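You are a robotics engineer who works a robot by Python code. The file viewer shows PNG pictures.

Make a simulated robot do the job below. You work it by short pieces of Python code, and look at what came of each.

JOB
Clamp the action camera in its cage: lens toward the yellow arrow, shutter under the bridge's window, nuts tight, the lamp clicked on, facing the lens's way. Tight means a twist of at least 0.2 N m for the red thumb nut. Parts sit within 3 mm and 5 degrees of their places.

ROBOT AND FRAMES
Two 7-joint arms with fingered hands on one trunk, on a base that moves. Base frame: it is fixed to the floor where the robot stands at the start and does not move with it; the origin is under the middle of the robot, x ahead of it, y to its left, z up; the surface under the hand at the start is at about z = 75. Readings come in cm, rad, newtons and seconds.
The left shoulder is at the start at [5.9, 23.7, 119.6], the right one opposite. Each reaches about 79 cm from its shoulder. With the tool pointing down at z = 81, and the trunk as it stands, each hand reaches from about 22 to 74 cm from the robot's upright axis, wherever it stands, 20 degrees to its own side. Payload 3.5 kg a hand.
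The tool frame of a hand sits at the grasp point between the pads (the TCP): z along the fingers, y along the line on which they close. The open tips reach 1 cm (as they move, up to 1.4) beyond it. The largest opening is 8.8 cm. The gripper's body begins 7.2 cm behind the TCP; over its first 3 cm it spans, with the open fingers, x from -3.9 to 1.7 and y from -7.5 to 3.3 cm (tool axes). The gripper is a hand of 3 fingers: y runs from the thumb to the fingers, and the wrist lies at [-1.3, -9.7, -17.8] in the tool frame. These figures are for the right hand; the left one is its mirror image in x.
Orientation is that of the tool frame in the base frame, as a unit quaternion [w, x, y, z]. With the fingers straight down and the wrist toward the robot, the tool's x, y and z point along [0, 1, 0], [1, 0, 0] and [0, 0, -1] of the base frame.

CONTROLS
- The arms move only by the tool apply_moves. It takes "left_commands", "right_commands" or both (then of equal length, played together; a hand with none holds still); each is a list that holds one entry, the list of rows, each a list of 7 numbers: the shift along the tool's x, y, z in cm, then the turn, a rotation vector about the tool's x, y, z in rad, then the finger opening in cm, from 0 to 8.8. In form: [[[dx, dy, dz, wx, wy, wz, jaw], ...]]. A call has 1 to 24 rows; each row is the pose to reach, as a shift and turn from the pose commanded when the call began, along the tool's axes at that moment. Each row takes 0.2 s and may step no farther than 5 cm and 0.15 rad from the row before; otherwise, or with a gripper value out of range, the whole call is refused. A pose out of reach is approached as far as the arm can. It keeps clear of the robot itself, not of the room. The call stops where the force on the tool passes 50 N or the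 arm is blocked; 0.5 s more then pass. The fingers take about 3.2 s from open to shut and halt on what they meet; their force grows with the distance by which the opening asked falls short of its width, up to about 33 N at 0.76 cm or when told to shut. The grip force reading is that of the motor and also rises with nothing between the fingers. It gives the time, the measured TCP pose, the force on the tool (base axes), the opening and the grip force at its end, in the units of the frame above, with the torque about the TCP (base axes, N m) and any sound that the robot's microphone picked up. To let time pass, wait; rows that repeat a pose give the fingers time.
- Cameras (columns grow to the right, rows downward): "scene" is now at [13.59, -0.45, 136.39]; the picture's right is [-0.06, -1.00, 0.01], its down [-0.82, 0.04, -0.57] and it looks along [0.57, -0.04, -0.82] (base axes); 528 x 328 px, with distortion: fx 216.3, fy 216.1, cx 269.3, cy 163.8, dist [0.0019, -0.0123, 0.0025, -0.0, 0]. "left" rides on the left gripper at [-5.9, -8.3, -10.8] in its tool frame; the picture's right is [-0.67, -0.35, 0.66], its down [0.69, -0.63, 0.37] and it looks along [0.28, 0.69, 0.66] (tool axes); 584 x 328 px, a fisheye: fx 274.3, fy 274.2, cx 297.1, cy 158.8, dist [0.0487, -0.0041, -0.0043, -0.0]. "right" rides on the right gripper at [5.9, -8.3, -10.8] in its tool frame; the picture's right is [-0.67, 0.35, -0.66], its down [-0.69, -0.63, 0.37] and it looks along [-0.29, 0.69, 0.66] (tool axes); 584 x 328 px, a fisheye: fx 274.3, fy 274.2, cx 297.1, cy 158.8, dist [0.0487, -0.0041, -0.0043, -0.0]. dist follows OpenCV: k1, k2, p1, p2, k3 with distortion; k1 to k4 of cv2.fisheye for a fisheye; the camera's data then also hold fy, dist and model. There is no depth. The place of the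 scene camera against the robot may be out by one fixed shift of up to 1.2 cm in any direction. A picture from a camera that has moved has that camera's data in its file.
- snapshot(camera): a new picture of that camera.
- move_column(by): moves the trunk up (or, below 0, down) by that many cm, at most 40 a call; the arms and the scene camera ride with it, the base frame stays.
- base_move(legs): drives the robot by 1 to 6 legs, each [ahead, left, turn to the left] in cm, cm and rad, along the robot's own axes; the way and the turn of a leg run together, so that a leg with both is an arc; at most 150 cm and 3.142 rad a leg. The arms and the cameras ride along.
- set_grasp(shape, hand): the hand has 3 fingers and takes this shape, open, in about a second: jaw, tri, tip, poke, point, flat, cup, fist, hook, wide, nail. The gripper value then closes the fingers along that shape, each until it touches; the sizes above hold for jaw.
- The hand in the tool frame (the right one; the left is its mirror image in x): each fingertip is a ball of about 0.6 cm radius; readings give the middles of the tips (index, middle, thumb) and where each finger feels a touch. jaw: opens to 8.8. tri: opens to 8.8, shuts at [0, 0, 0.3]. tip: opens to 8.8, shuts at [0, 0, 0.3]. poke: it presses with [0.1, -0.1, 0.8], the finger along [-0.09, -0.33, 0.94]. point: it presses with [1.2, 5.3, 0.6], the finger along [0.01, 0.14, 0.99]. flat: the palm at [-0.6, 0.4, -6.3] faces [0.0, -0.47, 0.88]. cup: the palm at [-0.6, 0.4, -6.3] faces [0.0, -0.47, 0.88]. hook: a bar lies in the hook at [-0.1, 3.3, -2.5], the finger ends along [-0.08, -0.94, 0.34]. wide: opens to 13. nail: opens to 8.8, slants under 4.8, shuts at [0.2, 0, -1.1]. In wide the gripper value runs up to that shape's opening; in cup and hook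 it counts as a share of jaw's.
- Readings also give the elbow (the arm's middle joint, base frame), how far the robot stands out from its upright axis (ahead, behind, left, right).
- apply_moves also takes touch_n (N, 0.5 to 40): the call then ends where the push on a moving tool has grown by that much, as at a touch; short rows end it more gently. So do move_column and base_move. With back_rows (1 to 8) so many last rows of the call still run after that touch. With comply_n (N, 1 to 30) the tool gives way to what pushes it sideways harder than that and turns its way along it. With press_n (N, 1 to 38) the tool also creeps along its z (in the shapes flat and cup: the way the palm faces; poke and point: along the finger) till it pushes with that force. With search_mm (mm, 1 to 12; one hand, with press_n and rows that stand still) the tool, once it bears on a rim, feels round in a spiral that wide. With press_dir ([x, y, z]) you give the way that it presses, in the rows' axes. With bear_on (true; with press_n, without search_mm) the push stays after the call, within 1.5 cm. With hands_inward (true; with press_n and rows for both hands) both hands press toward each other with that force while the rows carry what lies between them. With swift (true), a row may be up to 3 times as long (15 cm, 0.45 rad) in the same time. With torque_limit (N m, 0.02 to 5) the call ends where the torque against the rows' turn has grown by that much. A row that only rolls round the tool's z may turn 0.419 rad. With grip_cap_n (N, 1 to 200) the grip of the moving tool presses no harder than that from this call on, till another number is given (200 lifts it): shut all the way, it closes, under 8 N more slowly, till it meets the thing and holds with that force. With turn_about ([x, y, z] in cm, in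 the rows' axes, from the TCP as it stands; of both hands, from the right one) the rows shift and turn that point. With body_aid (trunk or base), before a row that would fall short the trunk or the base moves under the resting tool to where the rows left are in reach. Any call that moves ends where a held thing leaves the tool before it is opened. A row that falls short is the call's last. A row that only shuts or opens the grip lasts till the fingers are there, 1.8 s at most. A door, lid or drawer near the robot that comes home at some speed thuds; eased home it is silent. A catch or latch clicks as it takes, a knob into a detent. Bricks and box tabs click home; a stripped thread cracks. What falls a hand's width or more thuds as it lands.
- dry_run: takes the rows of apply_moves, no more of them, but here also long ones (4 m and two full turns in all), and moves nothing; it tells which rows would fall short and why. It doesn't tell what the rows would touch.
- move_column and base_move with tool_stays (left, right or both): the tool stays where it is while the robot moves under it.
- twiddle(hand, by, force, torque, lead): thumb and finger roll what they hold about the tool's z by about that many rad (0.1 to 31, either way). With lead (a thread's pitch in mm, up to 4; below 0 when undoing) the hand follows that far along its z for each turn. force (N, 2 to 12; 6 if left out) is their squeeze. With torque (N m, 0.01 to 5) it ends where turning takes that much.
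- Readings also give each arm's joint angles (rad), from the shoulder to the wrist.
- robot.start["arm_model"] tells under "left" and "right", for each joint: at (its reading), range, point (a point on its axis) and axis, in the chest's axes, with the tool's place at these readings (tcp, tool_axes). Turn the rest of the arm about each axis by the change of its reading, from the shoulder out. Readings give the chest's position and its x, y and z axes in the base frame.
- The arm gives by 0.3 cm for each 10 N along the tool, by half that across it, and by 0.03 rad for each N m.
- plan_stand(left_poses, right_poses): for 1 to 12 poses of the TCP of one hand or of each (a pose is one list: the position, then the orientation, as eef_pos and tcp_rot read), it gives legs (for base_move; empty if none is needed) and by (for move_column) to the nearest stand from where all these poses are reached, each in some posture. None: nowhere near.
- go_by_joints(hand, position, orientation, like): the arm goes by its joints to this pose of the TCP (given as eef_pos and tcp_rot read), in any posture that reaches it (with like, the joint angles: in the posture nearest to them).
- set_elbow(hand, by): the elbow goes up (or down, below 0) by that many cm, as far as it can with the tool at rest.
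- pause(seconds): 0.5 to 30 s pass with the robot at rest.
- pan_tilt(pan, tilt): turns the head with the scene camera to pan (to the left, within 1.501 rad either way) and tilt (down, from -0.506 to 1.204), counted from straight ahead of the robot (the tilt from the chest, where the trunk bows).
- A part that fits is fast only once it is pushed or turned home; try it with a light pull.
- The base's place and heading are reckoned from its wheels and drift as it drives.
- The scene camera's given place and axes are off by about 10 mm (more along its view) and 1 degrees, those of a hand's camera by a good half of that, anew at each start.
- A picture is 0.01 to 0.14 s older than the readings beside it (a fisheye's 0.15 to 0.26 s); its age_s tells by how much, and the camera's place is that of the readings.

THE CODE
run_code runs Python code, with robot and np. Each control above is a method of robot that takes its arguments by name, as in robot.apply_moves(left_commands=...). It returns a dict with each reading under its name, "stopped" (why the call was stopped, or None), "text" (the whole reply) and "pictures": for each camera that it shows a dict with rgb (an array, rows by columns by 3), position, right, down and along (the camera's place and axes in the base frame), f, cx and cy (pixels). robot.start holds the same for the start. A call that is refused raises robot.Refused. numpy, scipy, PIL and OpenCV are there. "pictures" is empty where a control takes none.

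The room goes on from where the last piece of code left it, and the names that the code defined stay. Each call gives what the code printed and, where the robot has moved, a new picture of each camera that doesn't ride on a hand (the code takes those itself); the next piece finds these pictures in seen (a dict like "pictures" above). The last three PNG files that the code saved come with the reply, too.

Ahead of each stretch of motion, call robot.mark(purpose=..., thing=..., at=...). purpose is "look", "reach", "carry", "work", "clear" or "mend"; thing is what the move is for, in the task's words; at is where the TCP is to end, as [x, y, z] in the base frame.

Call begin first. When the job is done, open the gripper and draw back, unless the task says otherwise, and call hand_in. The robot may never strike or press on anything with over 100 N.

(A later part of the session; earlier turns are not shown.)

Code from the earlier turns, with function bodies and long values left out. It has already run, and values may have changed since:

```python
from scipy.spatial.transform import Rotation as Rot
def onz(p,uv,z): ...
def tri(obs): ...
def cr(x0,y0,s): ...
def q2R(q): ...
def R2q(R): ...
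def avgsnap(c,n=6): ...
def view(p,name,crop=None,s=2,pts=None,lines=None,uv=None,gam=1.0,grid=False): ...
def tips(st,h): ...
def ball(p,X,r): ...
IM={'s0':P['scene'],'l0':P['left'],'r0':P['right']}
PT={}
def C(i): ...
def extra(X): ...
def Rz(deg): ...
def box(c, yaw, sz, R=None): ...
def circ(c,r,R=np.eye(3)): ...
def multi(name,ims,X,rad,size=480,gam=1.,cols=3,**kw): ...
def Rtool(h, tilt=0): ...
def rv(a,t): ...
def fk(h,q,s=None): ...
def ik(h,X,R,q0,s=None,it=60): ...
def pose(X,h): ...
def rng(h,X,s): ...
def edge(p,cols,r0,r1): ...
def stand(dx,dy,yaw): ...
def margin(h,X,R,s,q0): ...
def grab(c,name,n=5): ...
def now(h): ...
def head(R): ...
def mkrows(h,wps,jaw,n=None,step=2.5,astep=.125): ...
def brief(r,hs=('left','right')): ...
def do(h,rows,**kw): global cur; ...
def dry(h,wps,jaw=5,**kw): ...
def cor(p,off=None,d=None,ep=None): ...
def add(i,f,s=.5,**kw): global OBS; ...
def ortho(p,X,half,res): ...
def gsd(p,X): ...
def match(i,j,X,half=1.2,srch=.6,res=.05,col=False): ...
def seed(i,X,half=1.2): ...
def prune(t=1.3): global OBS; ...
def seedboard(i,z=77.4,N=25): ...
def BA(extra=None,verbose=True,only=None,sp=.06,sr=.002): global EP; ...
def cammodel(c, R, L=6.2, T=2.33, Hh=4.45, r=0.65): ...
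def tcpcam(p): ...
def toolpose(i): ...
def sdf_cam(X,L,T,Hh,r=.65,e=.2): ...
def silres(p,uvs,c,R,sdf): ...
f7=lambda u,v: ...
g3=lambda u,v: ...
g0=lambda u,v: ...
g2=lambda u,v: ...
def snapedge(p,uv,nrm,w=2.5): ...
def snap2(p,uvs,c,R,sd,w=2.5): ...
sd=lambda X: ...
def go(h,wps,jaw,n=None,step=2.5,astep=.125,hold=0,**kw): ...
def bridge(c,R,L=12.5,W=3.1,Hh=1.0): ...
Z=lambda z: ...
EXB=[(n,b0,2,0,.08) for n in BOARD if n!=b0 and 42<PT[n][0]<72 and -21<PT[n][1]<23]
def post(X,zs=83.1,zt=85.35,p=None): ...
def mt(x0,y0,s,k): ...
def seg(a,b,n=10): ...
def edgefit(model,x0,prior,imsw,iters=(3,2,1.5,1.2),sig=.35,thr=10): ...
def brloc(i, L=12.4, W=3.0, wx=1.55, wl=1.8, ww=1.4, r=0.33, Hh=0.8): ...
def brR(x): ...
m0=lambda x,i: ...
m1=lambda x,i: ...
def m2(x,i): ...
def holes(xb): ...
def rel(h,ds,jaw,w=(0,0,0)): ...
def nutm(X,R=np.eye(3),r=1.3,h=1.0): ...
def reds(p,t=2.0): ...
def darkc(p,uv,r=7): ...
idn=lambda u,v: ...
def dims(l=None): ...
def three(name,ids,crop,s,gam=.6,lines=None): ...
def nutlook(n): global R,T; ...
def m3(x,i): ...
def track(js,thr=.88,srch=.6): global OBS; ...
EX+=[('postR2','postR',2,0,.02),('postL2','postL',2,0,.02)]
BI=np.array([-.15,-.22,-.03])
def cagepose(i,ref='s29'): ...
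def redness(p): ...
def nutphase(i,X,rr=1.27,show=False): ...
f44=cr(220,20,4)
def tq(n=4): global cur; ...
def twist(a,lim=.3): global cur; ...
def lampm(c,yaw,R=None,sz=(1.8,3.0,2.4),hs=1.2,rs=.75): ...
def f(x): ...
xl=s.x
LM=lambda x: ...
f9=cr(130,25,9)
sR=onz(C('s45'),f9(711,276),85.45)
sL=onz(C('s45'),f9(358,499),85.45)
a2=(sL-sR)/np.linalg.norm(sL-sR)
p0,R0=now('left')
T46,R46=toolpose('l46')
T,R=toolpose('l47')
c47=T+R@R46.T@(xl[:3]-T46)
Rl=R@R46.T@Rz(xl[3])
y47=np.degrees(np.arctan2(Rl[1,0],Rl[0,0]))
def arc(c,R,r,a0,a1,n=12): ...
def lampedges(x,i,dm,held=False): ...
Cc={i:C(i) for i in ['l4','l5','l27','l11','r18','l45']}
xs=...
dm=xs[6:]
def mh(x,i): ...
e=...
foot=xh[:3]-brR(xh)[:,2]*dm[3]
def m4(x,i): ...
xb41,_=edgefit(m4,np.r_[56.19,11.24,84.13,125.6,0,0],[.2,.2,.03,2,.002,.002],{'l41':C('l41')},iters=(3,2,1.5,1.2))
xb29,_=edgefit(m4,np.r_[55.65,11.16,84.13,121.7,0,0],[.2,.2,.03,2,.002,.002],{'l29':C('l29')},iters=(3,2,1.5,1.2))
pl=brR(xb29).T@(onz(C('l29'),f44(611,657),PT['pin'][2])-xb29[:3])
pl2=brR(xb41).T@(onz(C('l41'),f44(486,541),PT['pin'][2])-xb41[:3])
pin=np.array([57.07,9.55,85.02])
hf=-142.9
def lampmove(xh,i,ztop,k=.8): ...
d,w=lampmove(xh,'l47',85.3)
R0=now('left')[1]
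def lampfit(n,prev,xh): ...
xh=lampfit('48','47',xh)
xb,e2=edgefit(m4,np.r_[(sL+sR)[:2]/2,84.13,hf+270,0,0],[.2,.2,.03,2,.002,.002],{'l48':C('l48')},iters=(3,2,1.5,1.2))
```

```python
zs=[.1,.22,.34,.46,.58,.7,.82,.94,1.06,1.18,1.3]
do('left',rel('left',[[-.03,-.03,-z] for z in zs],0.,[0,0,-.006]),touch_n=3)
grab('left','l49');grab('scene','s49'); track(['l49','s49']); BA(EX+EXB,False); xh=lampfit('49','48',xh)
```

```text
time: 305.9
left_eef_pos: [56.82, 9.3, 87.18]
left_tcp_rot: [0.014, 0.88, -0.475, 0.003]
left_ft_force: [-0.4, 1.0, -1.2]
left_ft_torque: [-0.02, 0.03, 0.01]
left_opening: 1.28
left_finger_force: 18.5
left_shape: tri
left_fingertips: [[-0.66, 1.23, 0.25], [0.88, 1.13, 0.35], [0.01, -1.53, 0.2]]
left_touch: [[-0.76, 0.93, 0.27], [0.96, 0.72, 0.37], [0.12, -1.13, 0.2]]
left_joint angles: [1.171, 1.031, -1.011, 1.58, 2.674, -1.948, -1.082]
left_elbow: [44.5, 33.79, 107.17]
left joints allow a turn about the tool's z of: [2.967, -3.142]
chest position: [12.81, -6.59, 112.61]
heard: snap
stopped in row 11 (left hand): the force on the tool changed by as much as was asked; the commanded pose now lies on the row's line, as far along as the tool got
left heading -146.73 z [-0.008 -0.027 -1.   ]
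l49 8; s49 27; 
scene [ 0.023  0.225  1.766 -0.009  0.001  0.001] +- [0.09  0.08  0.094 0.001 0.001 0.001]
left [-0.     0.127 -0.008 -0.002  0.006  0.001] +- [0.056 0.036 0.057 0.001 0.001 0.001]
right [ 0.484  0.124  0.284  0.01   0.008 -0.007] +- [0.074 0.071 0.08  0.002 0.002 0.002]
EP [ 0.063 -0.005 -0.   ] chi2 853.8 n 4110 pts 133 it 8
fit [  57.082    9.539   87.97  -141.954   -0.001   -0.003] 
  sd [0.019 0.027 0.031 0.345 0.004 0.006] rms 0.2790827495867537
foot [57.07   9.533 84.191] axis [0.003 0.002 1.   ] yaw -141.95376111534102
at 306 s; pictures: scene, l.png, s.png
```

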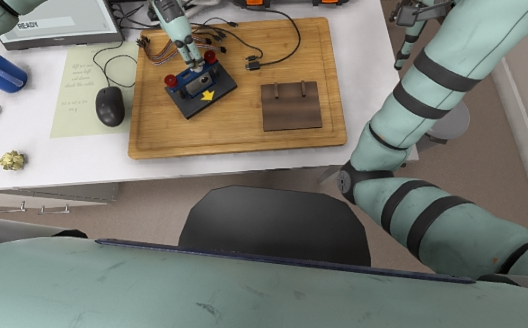

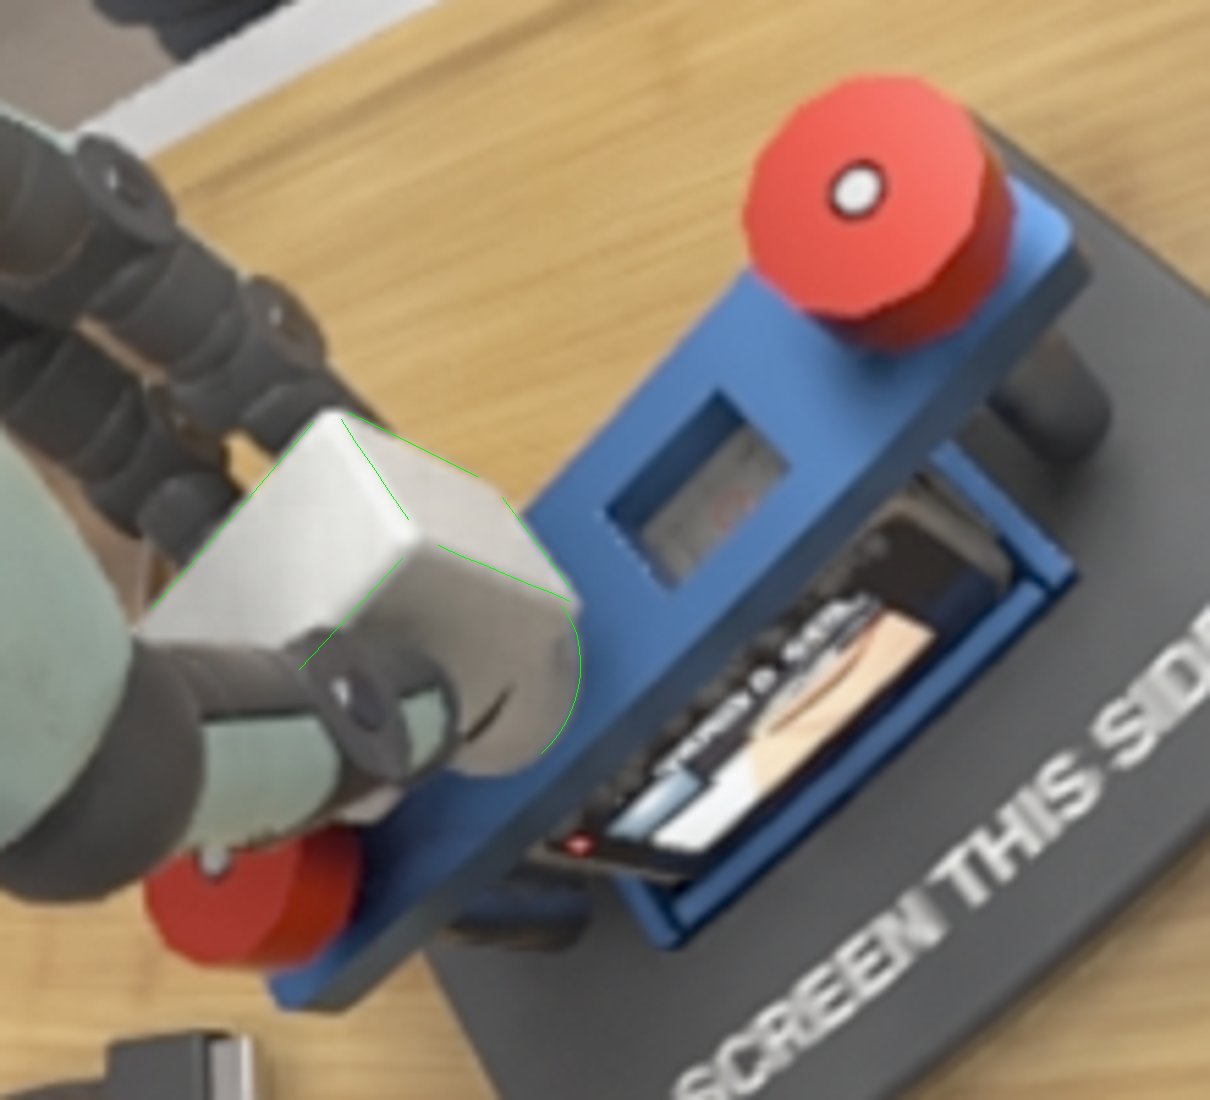

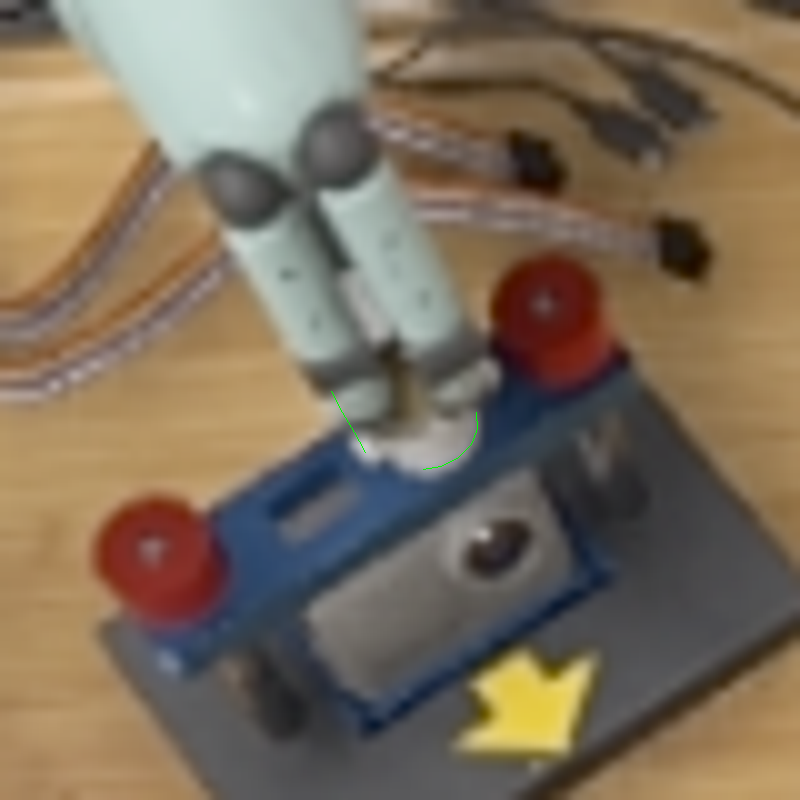

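```python
robot.mark(purpose='work',thing='lamp',at=list(now('left')[0]))
do('left',rel('left',[[0,0,z] for z in (.04,.08,.12,.16,.2,.24,.28,.32)],0.),touch_n=2.)
grab('left','l50');grab('scene','s50'); track(['l50','s50']); BA(EX+EXB,False); xh=lampfit('50','49',xh)
```

```text
time: 307.0
left_eef_pos: [56.82, 9.31, 87.19]
left_tcp_rot: [0.014, 0.88, -0.475, 0.003]
left_ft_force: [-1.2, 1.0, -1.7]
left_ft_torque: [-0.02, 0.04, 0.01]
left_opening: 1.29
left_finger_force: 17.4
left_shape: tri
left_fingertips: [[-0.66, 1.23, 0.25], [0.88, 1.13, 0.35], [0.01, -1.53, 0.2]]
left_touch: [[-0.73, 0.89, 0.33], [0.93, 0.79, 0.42], [0.13, -1.07, 0.16]]
left_joint angles: [1.171, 1.031, -1.011, 1.58, 2.674, -1.948, -1.084]
left_elbow: [44.5, 33.79, 107.17]
left joints allow a turn about the tool's z of: [2.967, -3.142]
chest position: [12.8, -6.6, 112.61]
stopped in row 3 (left hand): the force on the tool changed by as much as was asked; the commanded pose now lies on the row's line, as far along as the tool got
left heading -146.73 z [-0.008 -0.027 -1.   ]
l50 7; s50 26; 
scene [ 0.017  0.221  1.765 -0.009  0.001  0.002] +- [0.09  0.08  0.094 0.001 0.001 0.001]
left [-0.006  0.123 -0.013 -0.002  0.006  0.001] +- [0.056 0.036 0.057 0.001 0.001 0.001]
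right [ 0.487  0.121  0.28   0.01   0.008 -0.007] +- [0.074 0.071 0.08  0.002 0.002 0.002]
EP [ 0.066 -0.006 -0.   ] chi2 868.3 n 4166 pts 133 it 8
fit [  57.098    9.524   87.982 -142.212   -0.002   -0.004] 
  sd [0.018 0.028 0.032 0.326 0.004 0.005] rms 0.28483468056411965
foot [57.082  9.52  84.203] axis [0.004 0.001 1.   ] yaw -142.2117597774689
at 307 s; pictures: scene, l.png, s.png
```

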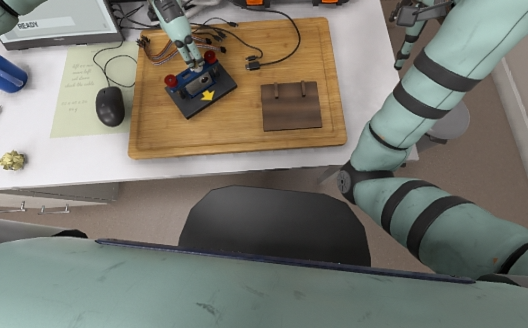

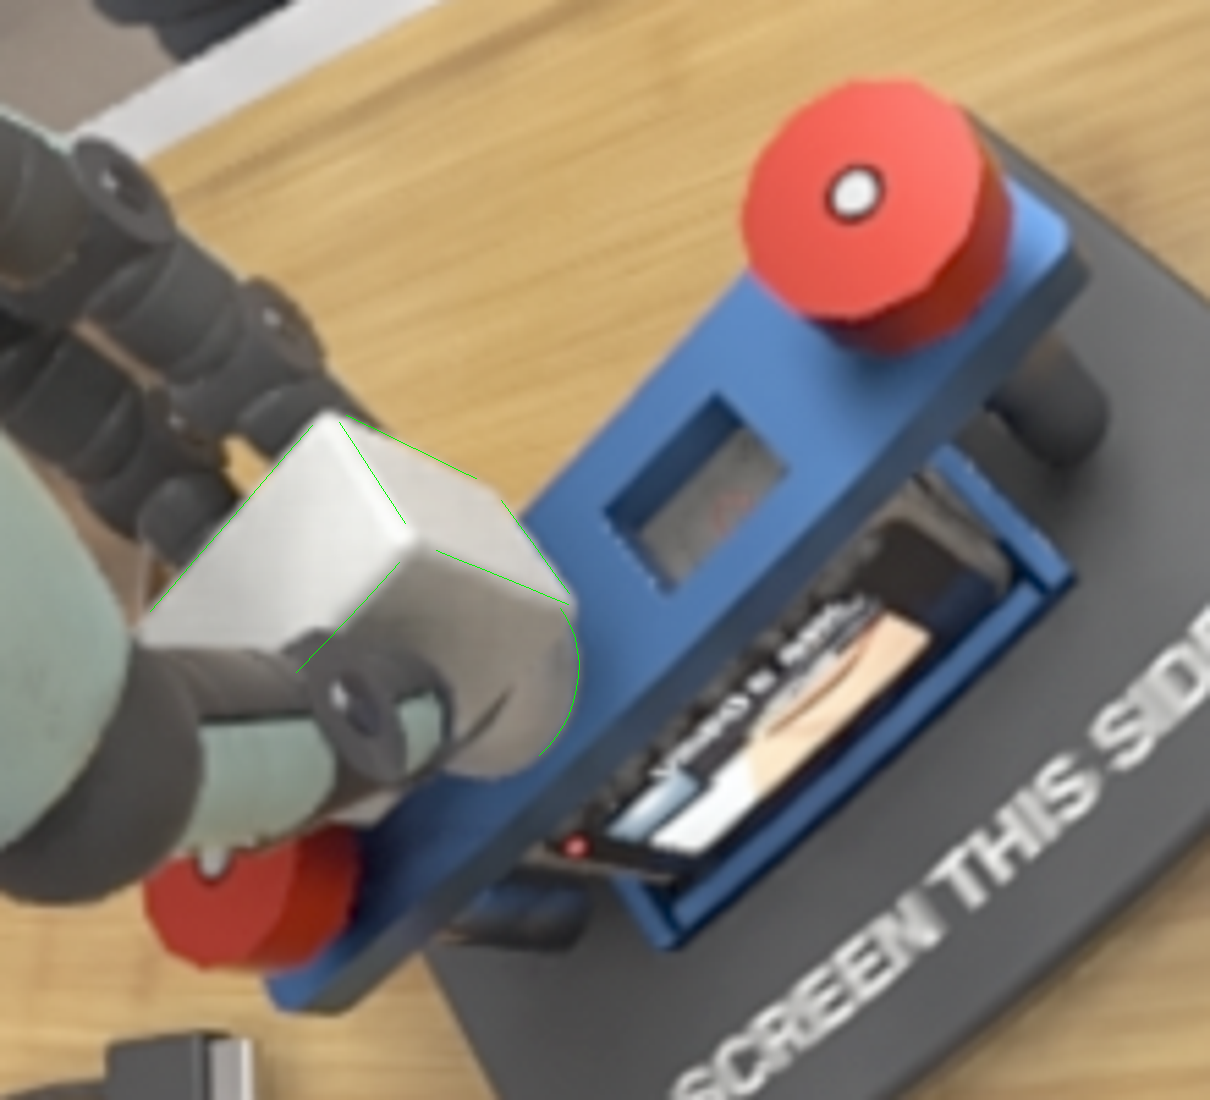

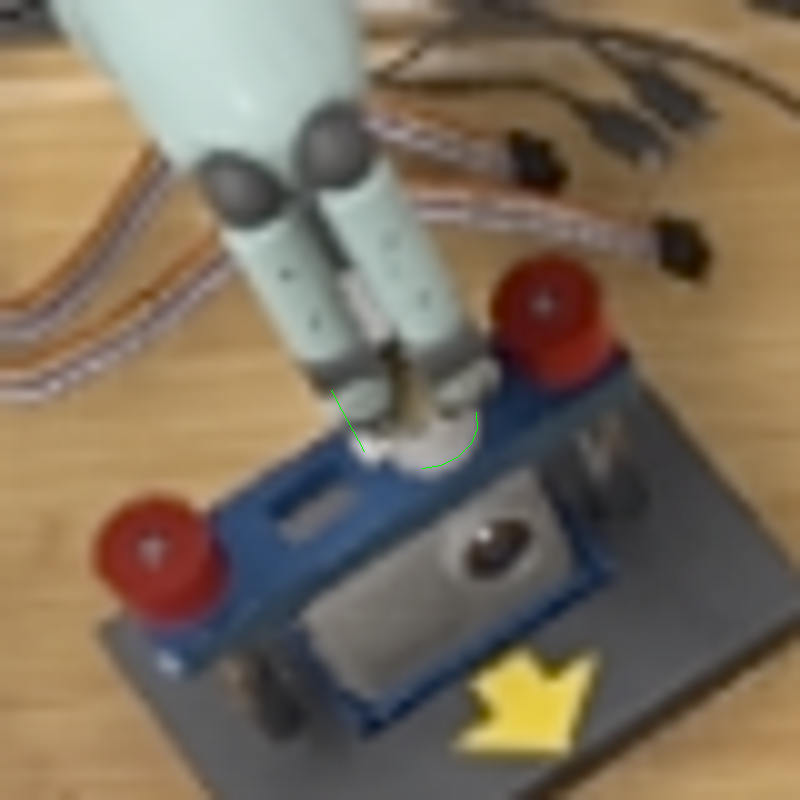

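```python
p0,R0=now('left'); e_=np.array([63,12.5,98.])
robot.mark(purpose='clear',thing='lamp',at=list(e_))
do('left',[[0,0,0,0,0,0,4.6]])
go('left',[(p0+Z(3.5),R0),(e_,R0)],7.,hold=3)
grab('left','l51');grab('scene','s51'); track(['l51','s51']); BA(EX+EXB,False); cagepose('s51')
xf,e=edgefit(lambda x,i:lampedges(x,i,dm),xh,[.2,.2,.2,3,.05,.05],{i:C(i) for i in ['l51','s51']},iters=(2,1.5,1.2)); print('lamp foot',xf[:3]-brR(xf)[:,2]*dm[3],'yaw',xf[3],'cage',xb[3]-270)
cm=cammodel(np.r_[xb[:2],80.95],Rz(xb[3]),6.17,2.4,4.5)
view(C('l51'),'l.png',(270,130,470,300),6.5,gam=.7,lines=cm[1:2])
view(C('s51'),'s.png',(150,30,250,125),10,gam=.7,lines=cm[:1])
```

```text
time: 308.5
left_eef_pos: [56.66, 9.28, 87.18]
left_tcp_rot: [0.014, 0.88, -0.475, 0.003]
left_ft_force: [-0.8, 0.6, -0.1]
left_mean force: [-0.15, 0.14, -0.25]
left_ft_torque: [-0.01, 0.04, 0.01]
left_opening: 4.51
left_finger_force: 0.0
left_shape: tri
left_fingertips: [[-0.75, 2.95, 0.34], [0.86, 2.76, 0.3], [-0.05, -3.01, 0.2]]
left_joint angles: [1.169, 1.033, -1.011, 1.585, 2.672, -1.944, -1.082]
left_elbow: [44.58, 34.05, 107.32]
left joints allow a turn about the tool's z of: [2.967, -3.142]
chest position: [12.8, -6.63, 112.61]
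left heading -146.73 z [-0.008 -0.027 -1.   ]
time: 309.7
left_eef_pos: [58.62, 9.99, 94.14]
left_tcp_rot: [0.015, 0.88, -0.475, 0.004]
left_ft_force: [-0.4, 0.2, -0.2]
left_ft_torque: [0.01, -0.04, -0.01]
left_opening: 7.08
left_finger_force: 0.1
left_shape: tri
left_fingertips: [[-0.77, 4.12, 0.38], [0.75, 4.14, 0.31], [0.06, -4.25, 0.22]]
left_joint angles: [1.262, 1.049, -0.913, 1.532, 2.866, -2.173, -0.901]
left_elbow: [45.64, 33.55, 109.47]
left hand out of reach, approached as far as the arm can: row 4 (row 4: joint 5 at its end (1 is at the shoulder); short by 1.3 cm and 0.0 rad)
left joints allow a turn about the tool's z of: [0.0, -3.142]
chest position: [12.84, -6.66, 112.61]
left heading -146.73 z [-0.007 -0.03  -1.   ]
l51 13; s51 31; 
scene [ 0.031  0.225  1.764 -0.009  0.001  0.001] +- [0.089 0.079 0.094 0.001 0.001 0.001]
left [ 0.002  0.128 -0.008 -0.002  0.006  0.001] +- [0.056 0.036 0.057 0.001 0.001 0.001]
right [ 0.489  0.127  0.285  0.01   0.007 -0.007] +- [0.074 0.07  0.08  0.002 0.002 0.002]
EP [ 0.063 -0.003 -0.   ] chi2 891.5 n 4242 pts 133 it 9
cage: cc 0.992 dyaw 5.11 shift [ 0.61 -0.63]
fit [  57.102    9.503   87.877 -141.925   -0.007    0.01 ] 
  sd [0.009 0.012 0.015 0.481 0.005 0.004] rms 0.27189701939232724
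lamp foot [57.117  9.548 84.098] yaw -141.925235710724 cage -142.8485015288947
at 310 s; pictures: scene, l.png, s.png
```

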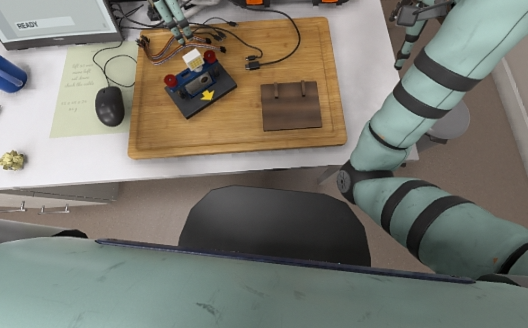

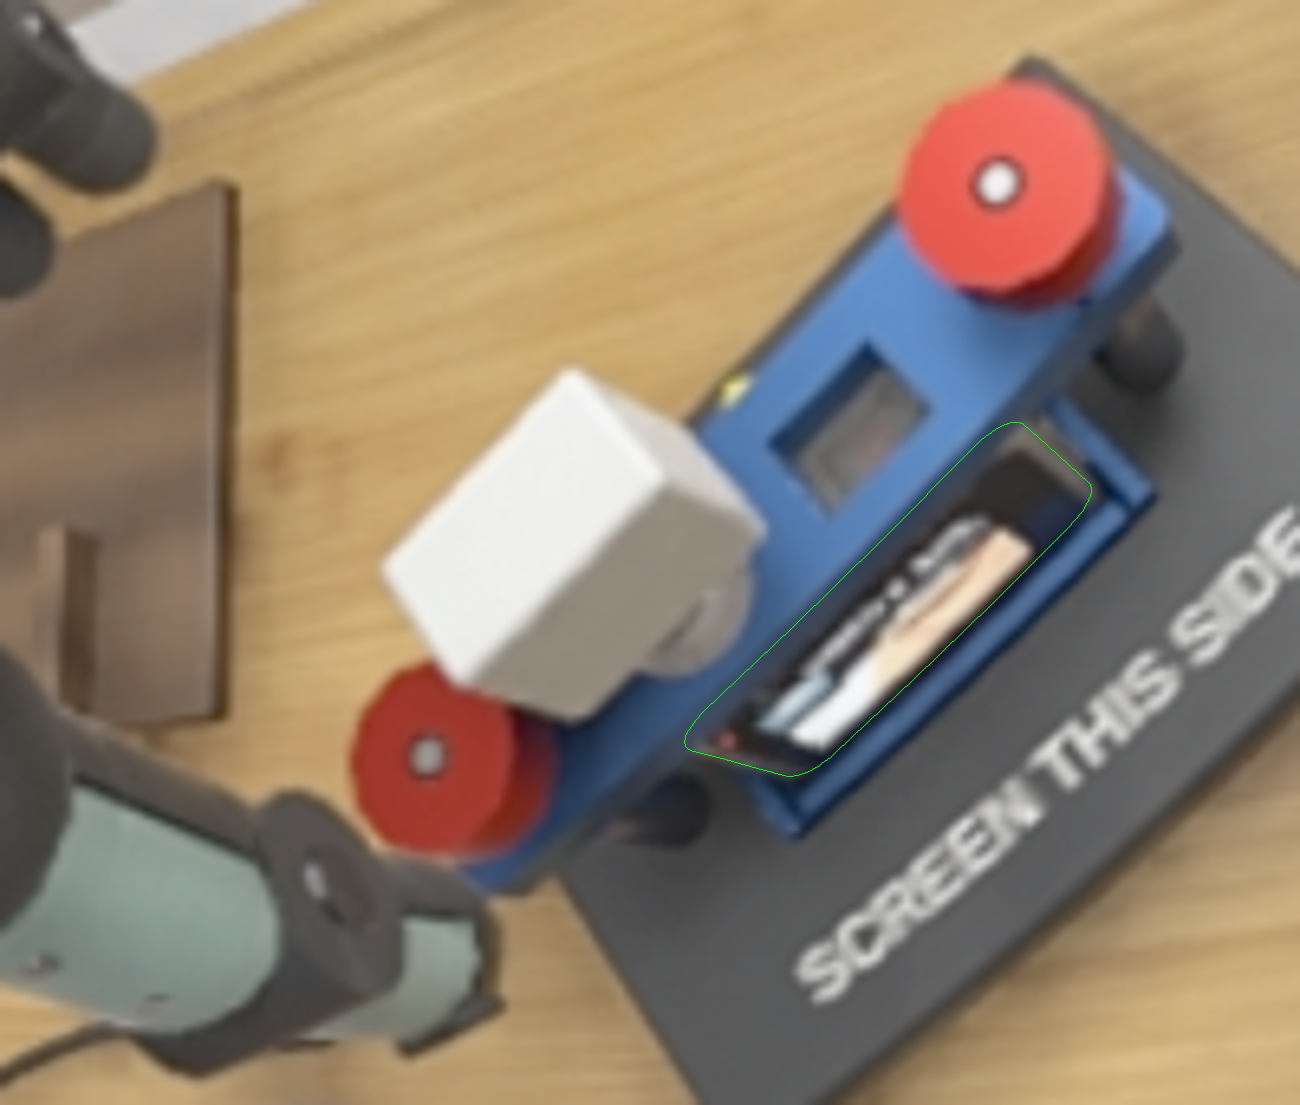

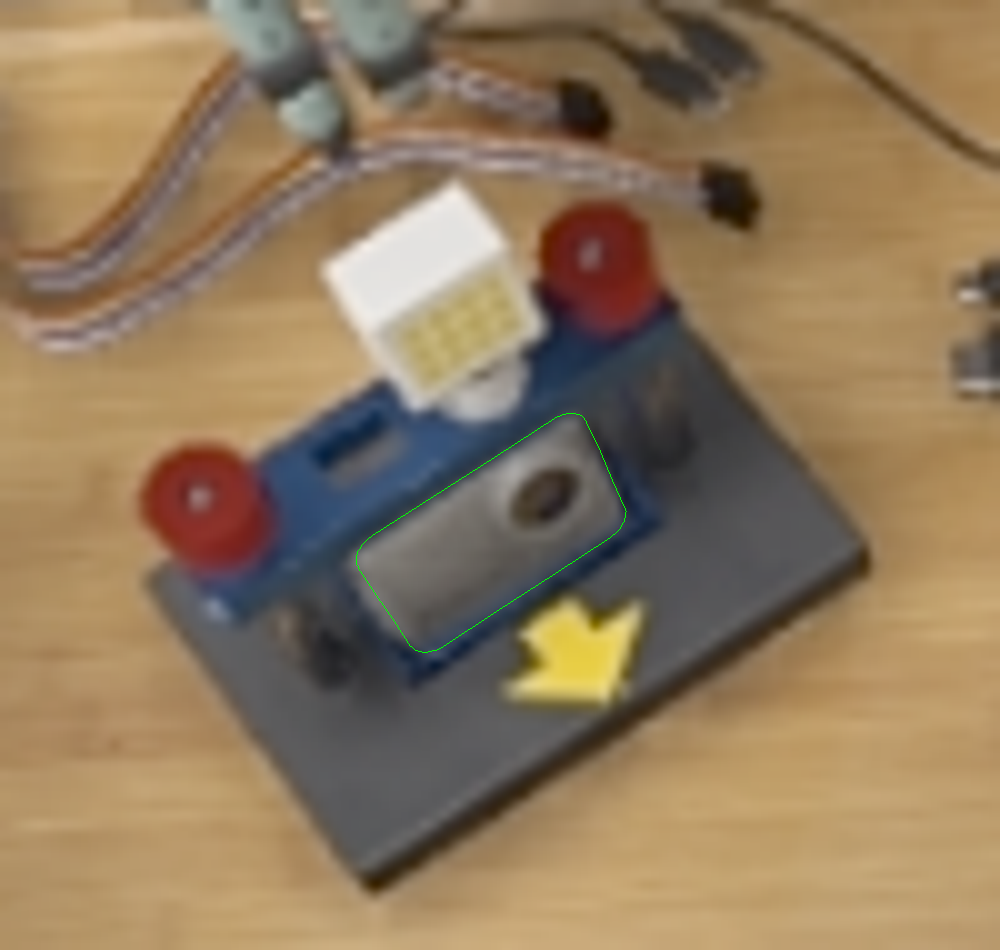

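```python
e_=np.array([55,16,101.])
robot.mark(purpose='clear',thing='finished cage',at=list(e_))
t_=robot.dry_run(left_commands=[mkrows('left',[(e_,-105)],8.8)])['text']; print(t_)
if 'every row' in t_: go('left',[(e_,-105)],8.8)
grab('scene','s52'); view(IM['s52'],'s.png',(0,0,400,200),3.6,gam=.8)
```

```text
every row is in reach
left fingertips at the last pose, as now bent (base frame): [[53.0, 12.3, 100.7], [54.6, 11.9, 100.8], [55.9, 20.1, 100.9]]
time: 311.5
left_eef_pos: [54.68, 15.95, 101.15]
left_tcp_rot: [-0.002, 0.992, -0.127, 0.001]
left_ft_force: [0.0, 0.0, -0.6]
left_ft_torque: [0.0, -0.01, -0.04]
left_opening: 8.8
left_finger_force: 0.0
left_shape: tri
left_fingertips: [[-0.7, 4.94, 0.18], [0.68, 4.98, 0.32], [0.0, -4.96, 0.13]]
left_joint angles: [1.087, 1.517, -0.703, 1.895, 2.744, -1.649, -0.586]
left_elbow: [35.72, 42.02, 115.32]
left joints allow a turn about the tool's z of: [0.175, -2.618]
chest position: [12.81, -6.47, 112.59]
left heading -104.59 z [ 0.002  0.004 -1.   ]
at 311 s; pictures: scene, s.png
```

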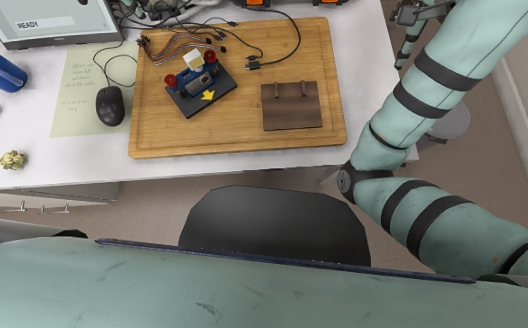

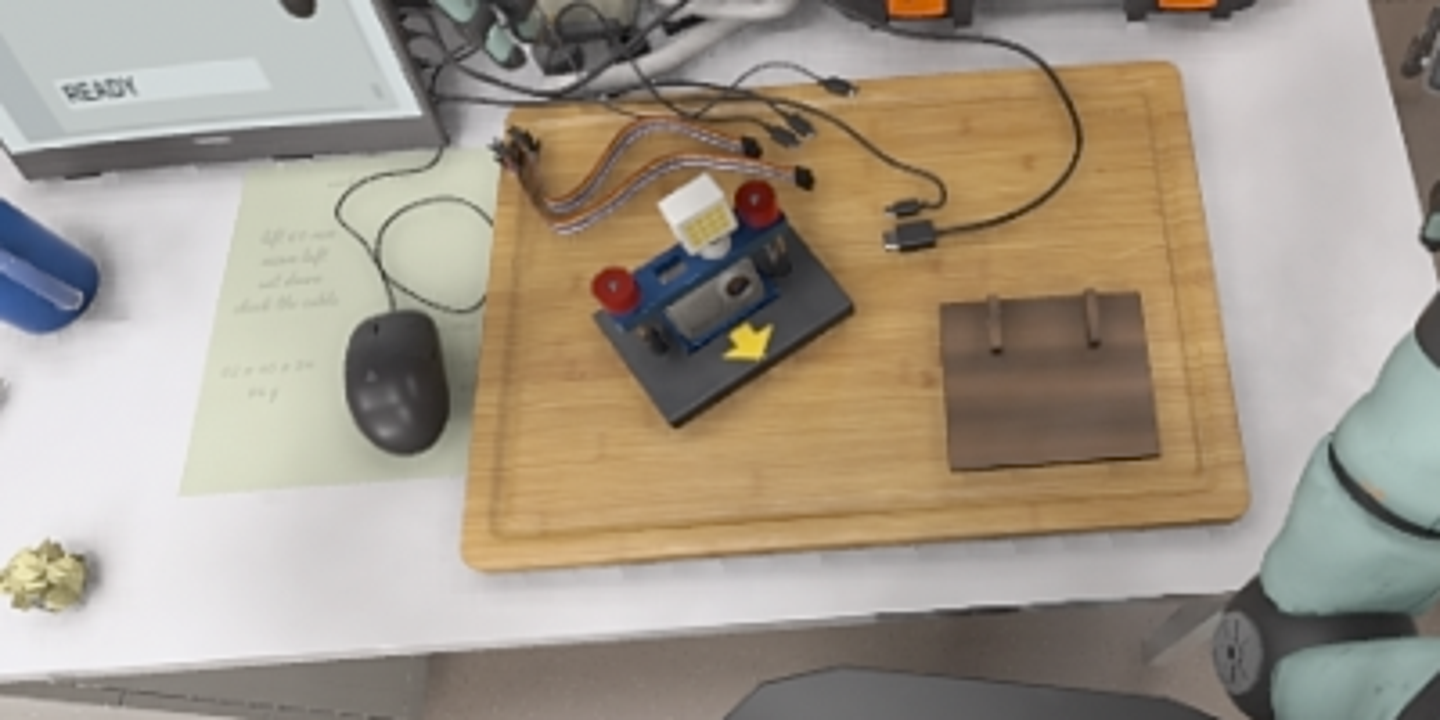

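Request:
hand_in()

```text
Handed in.
```

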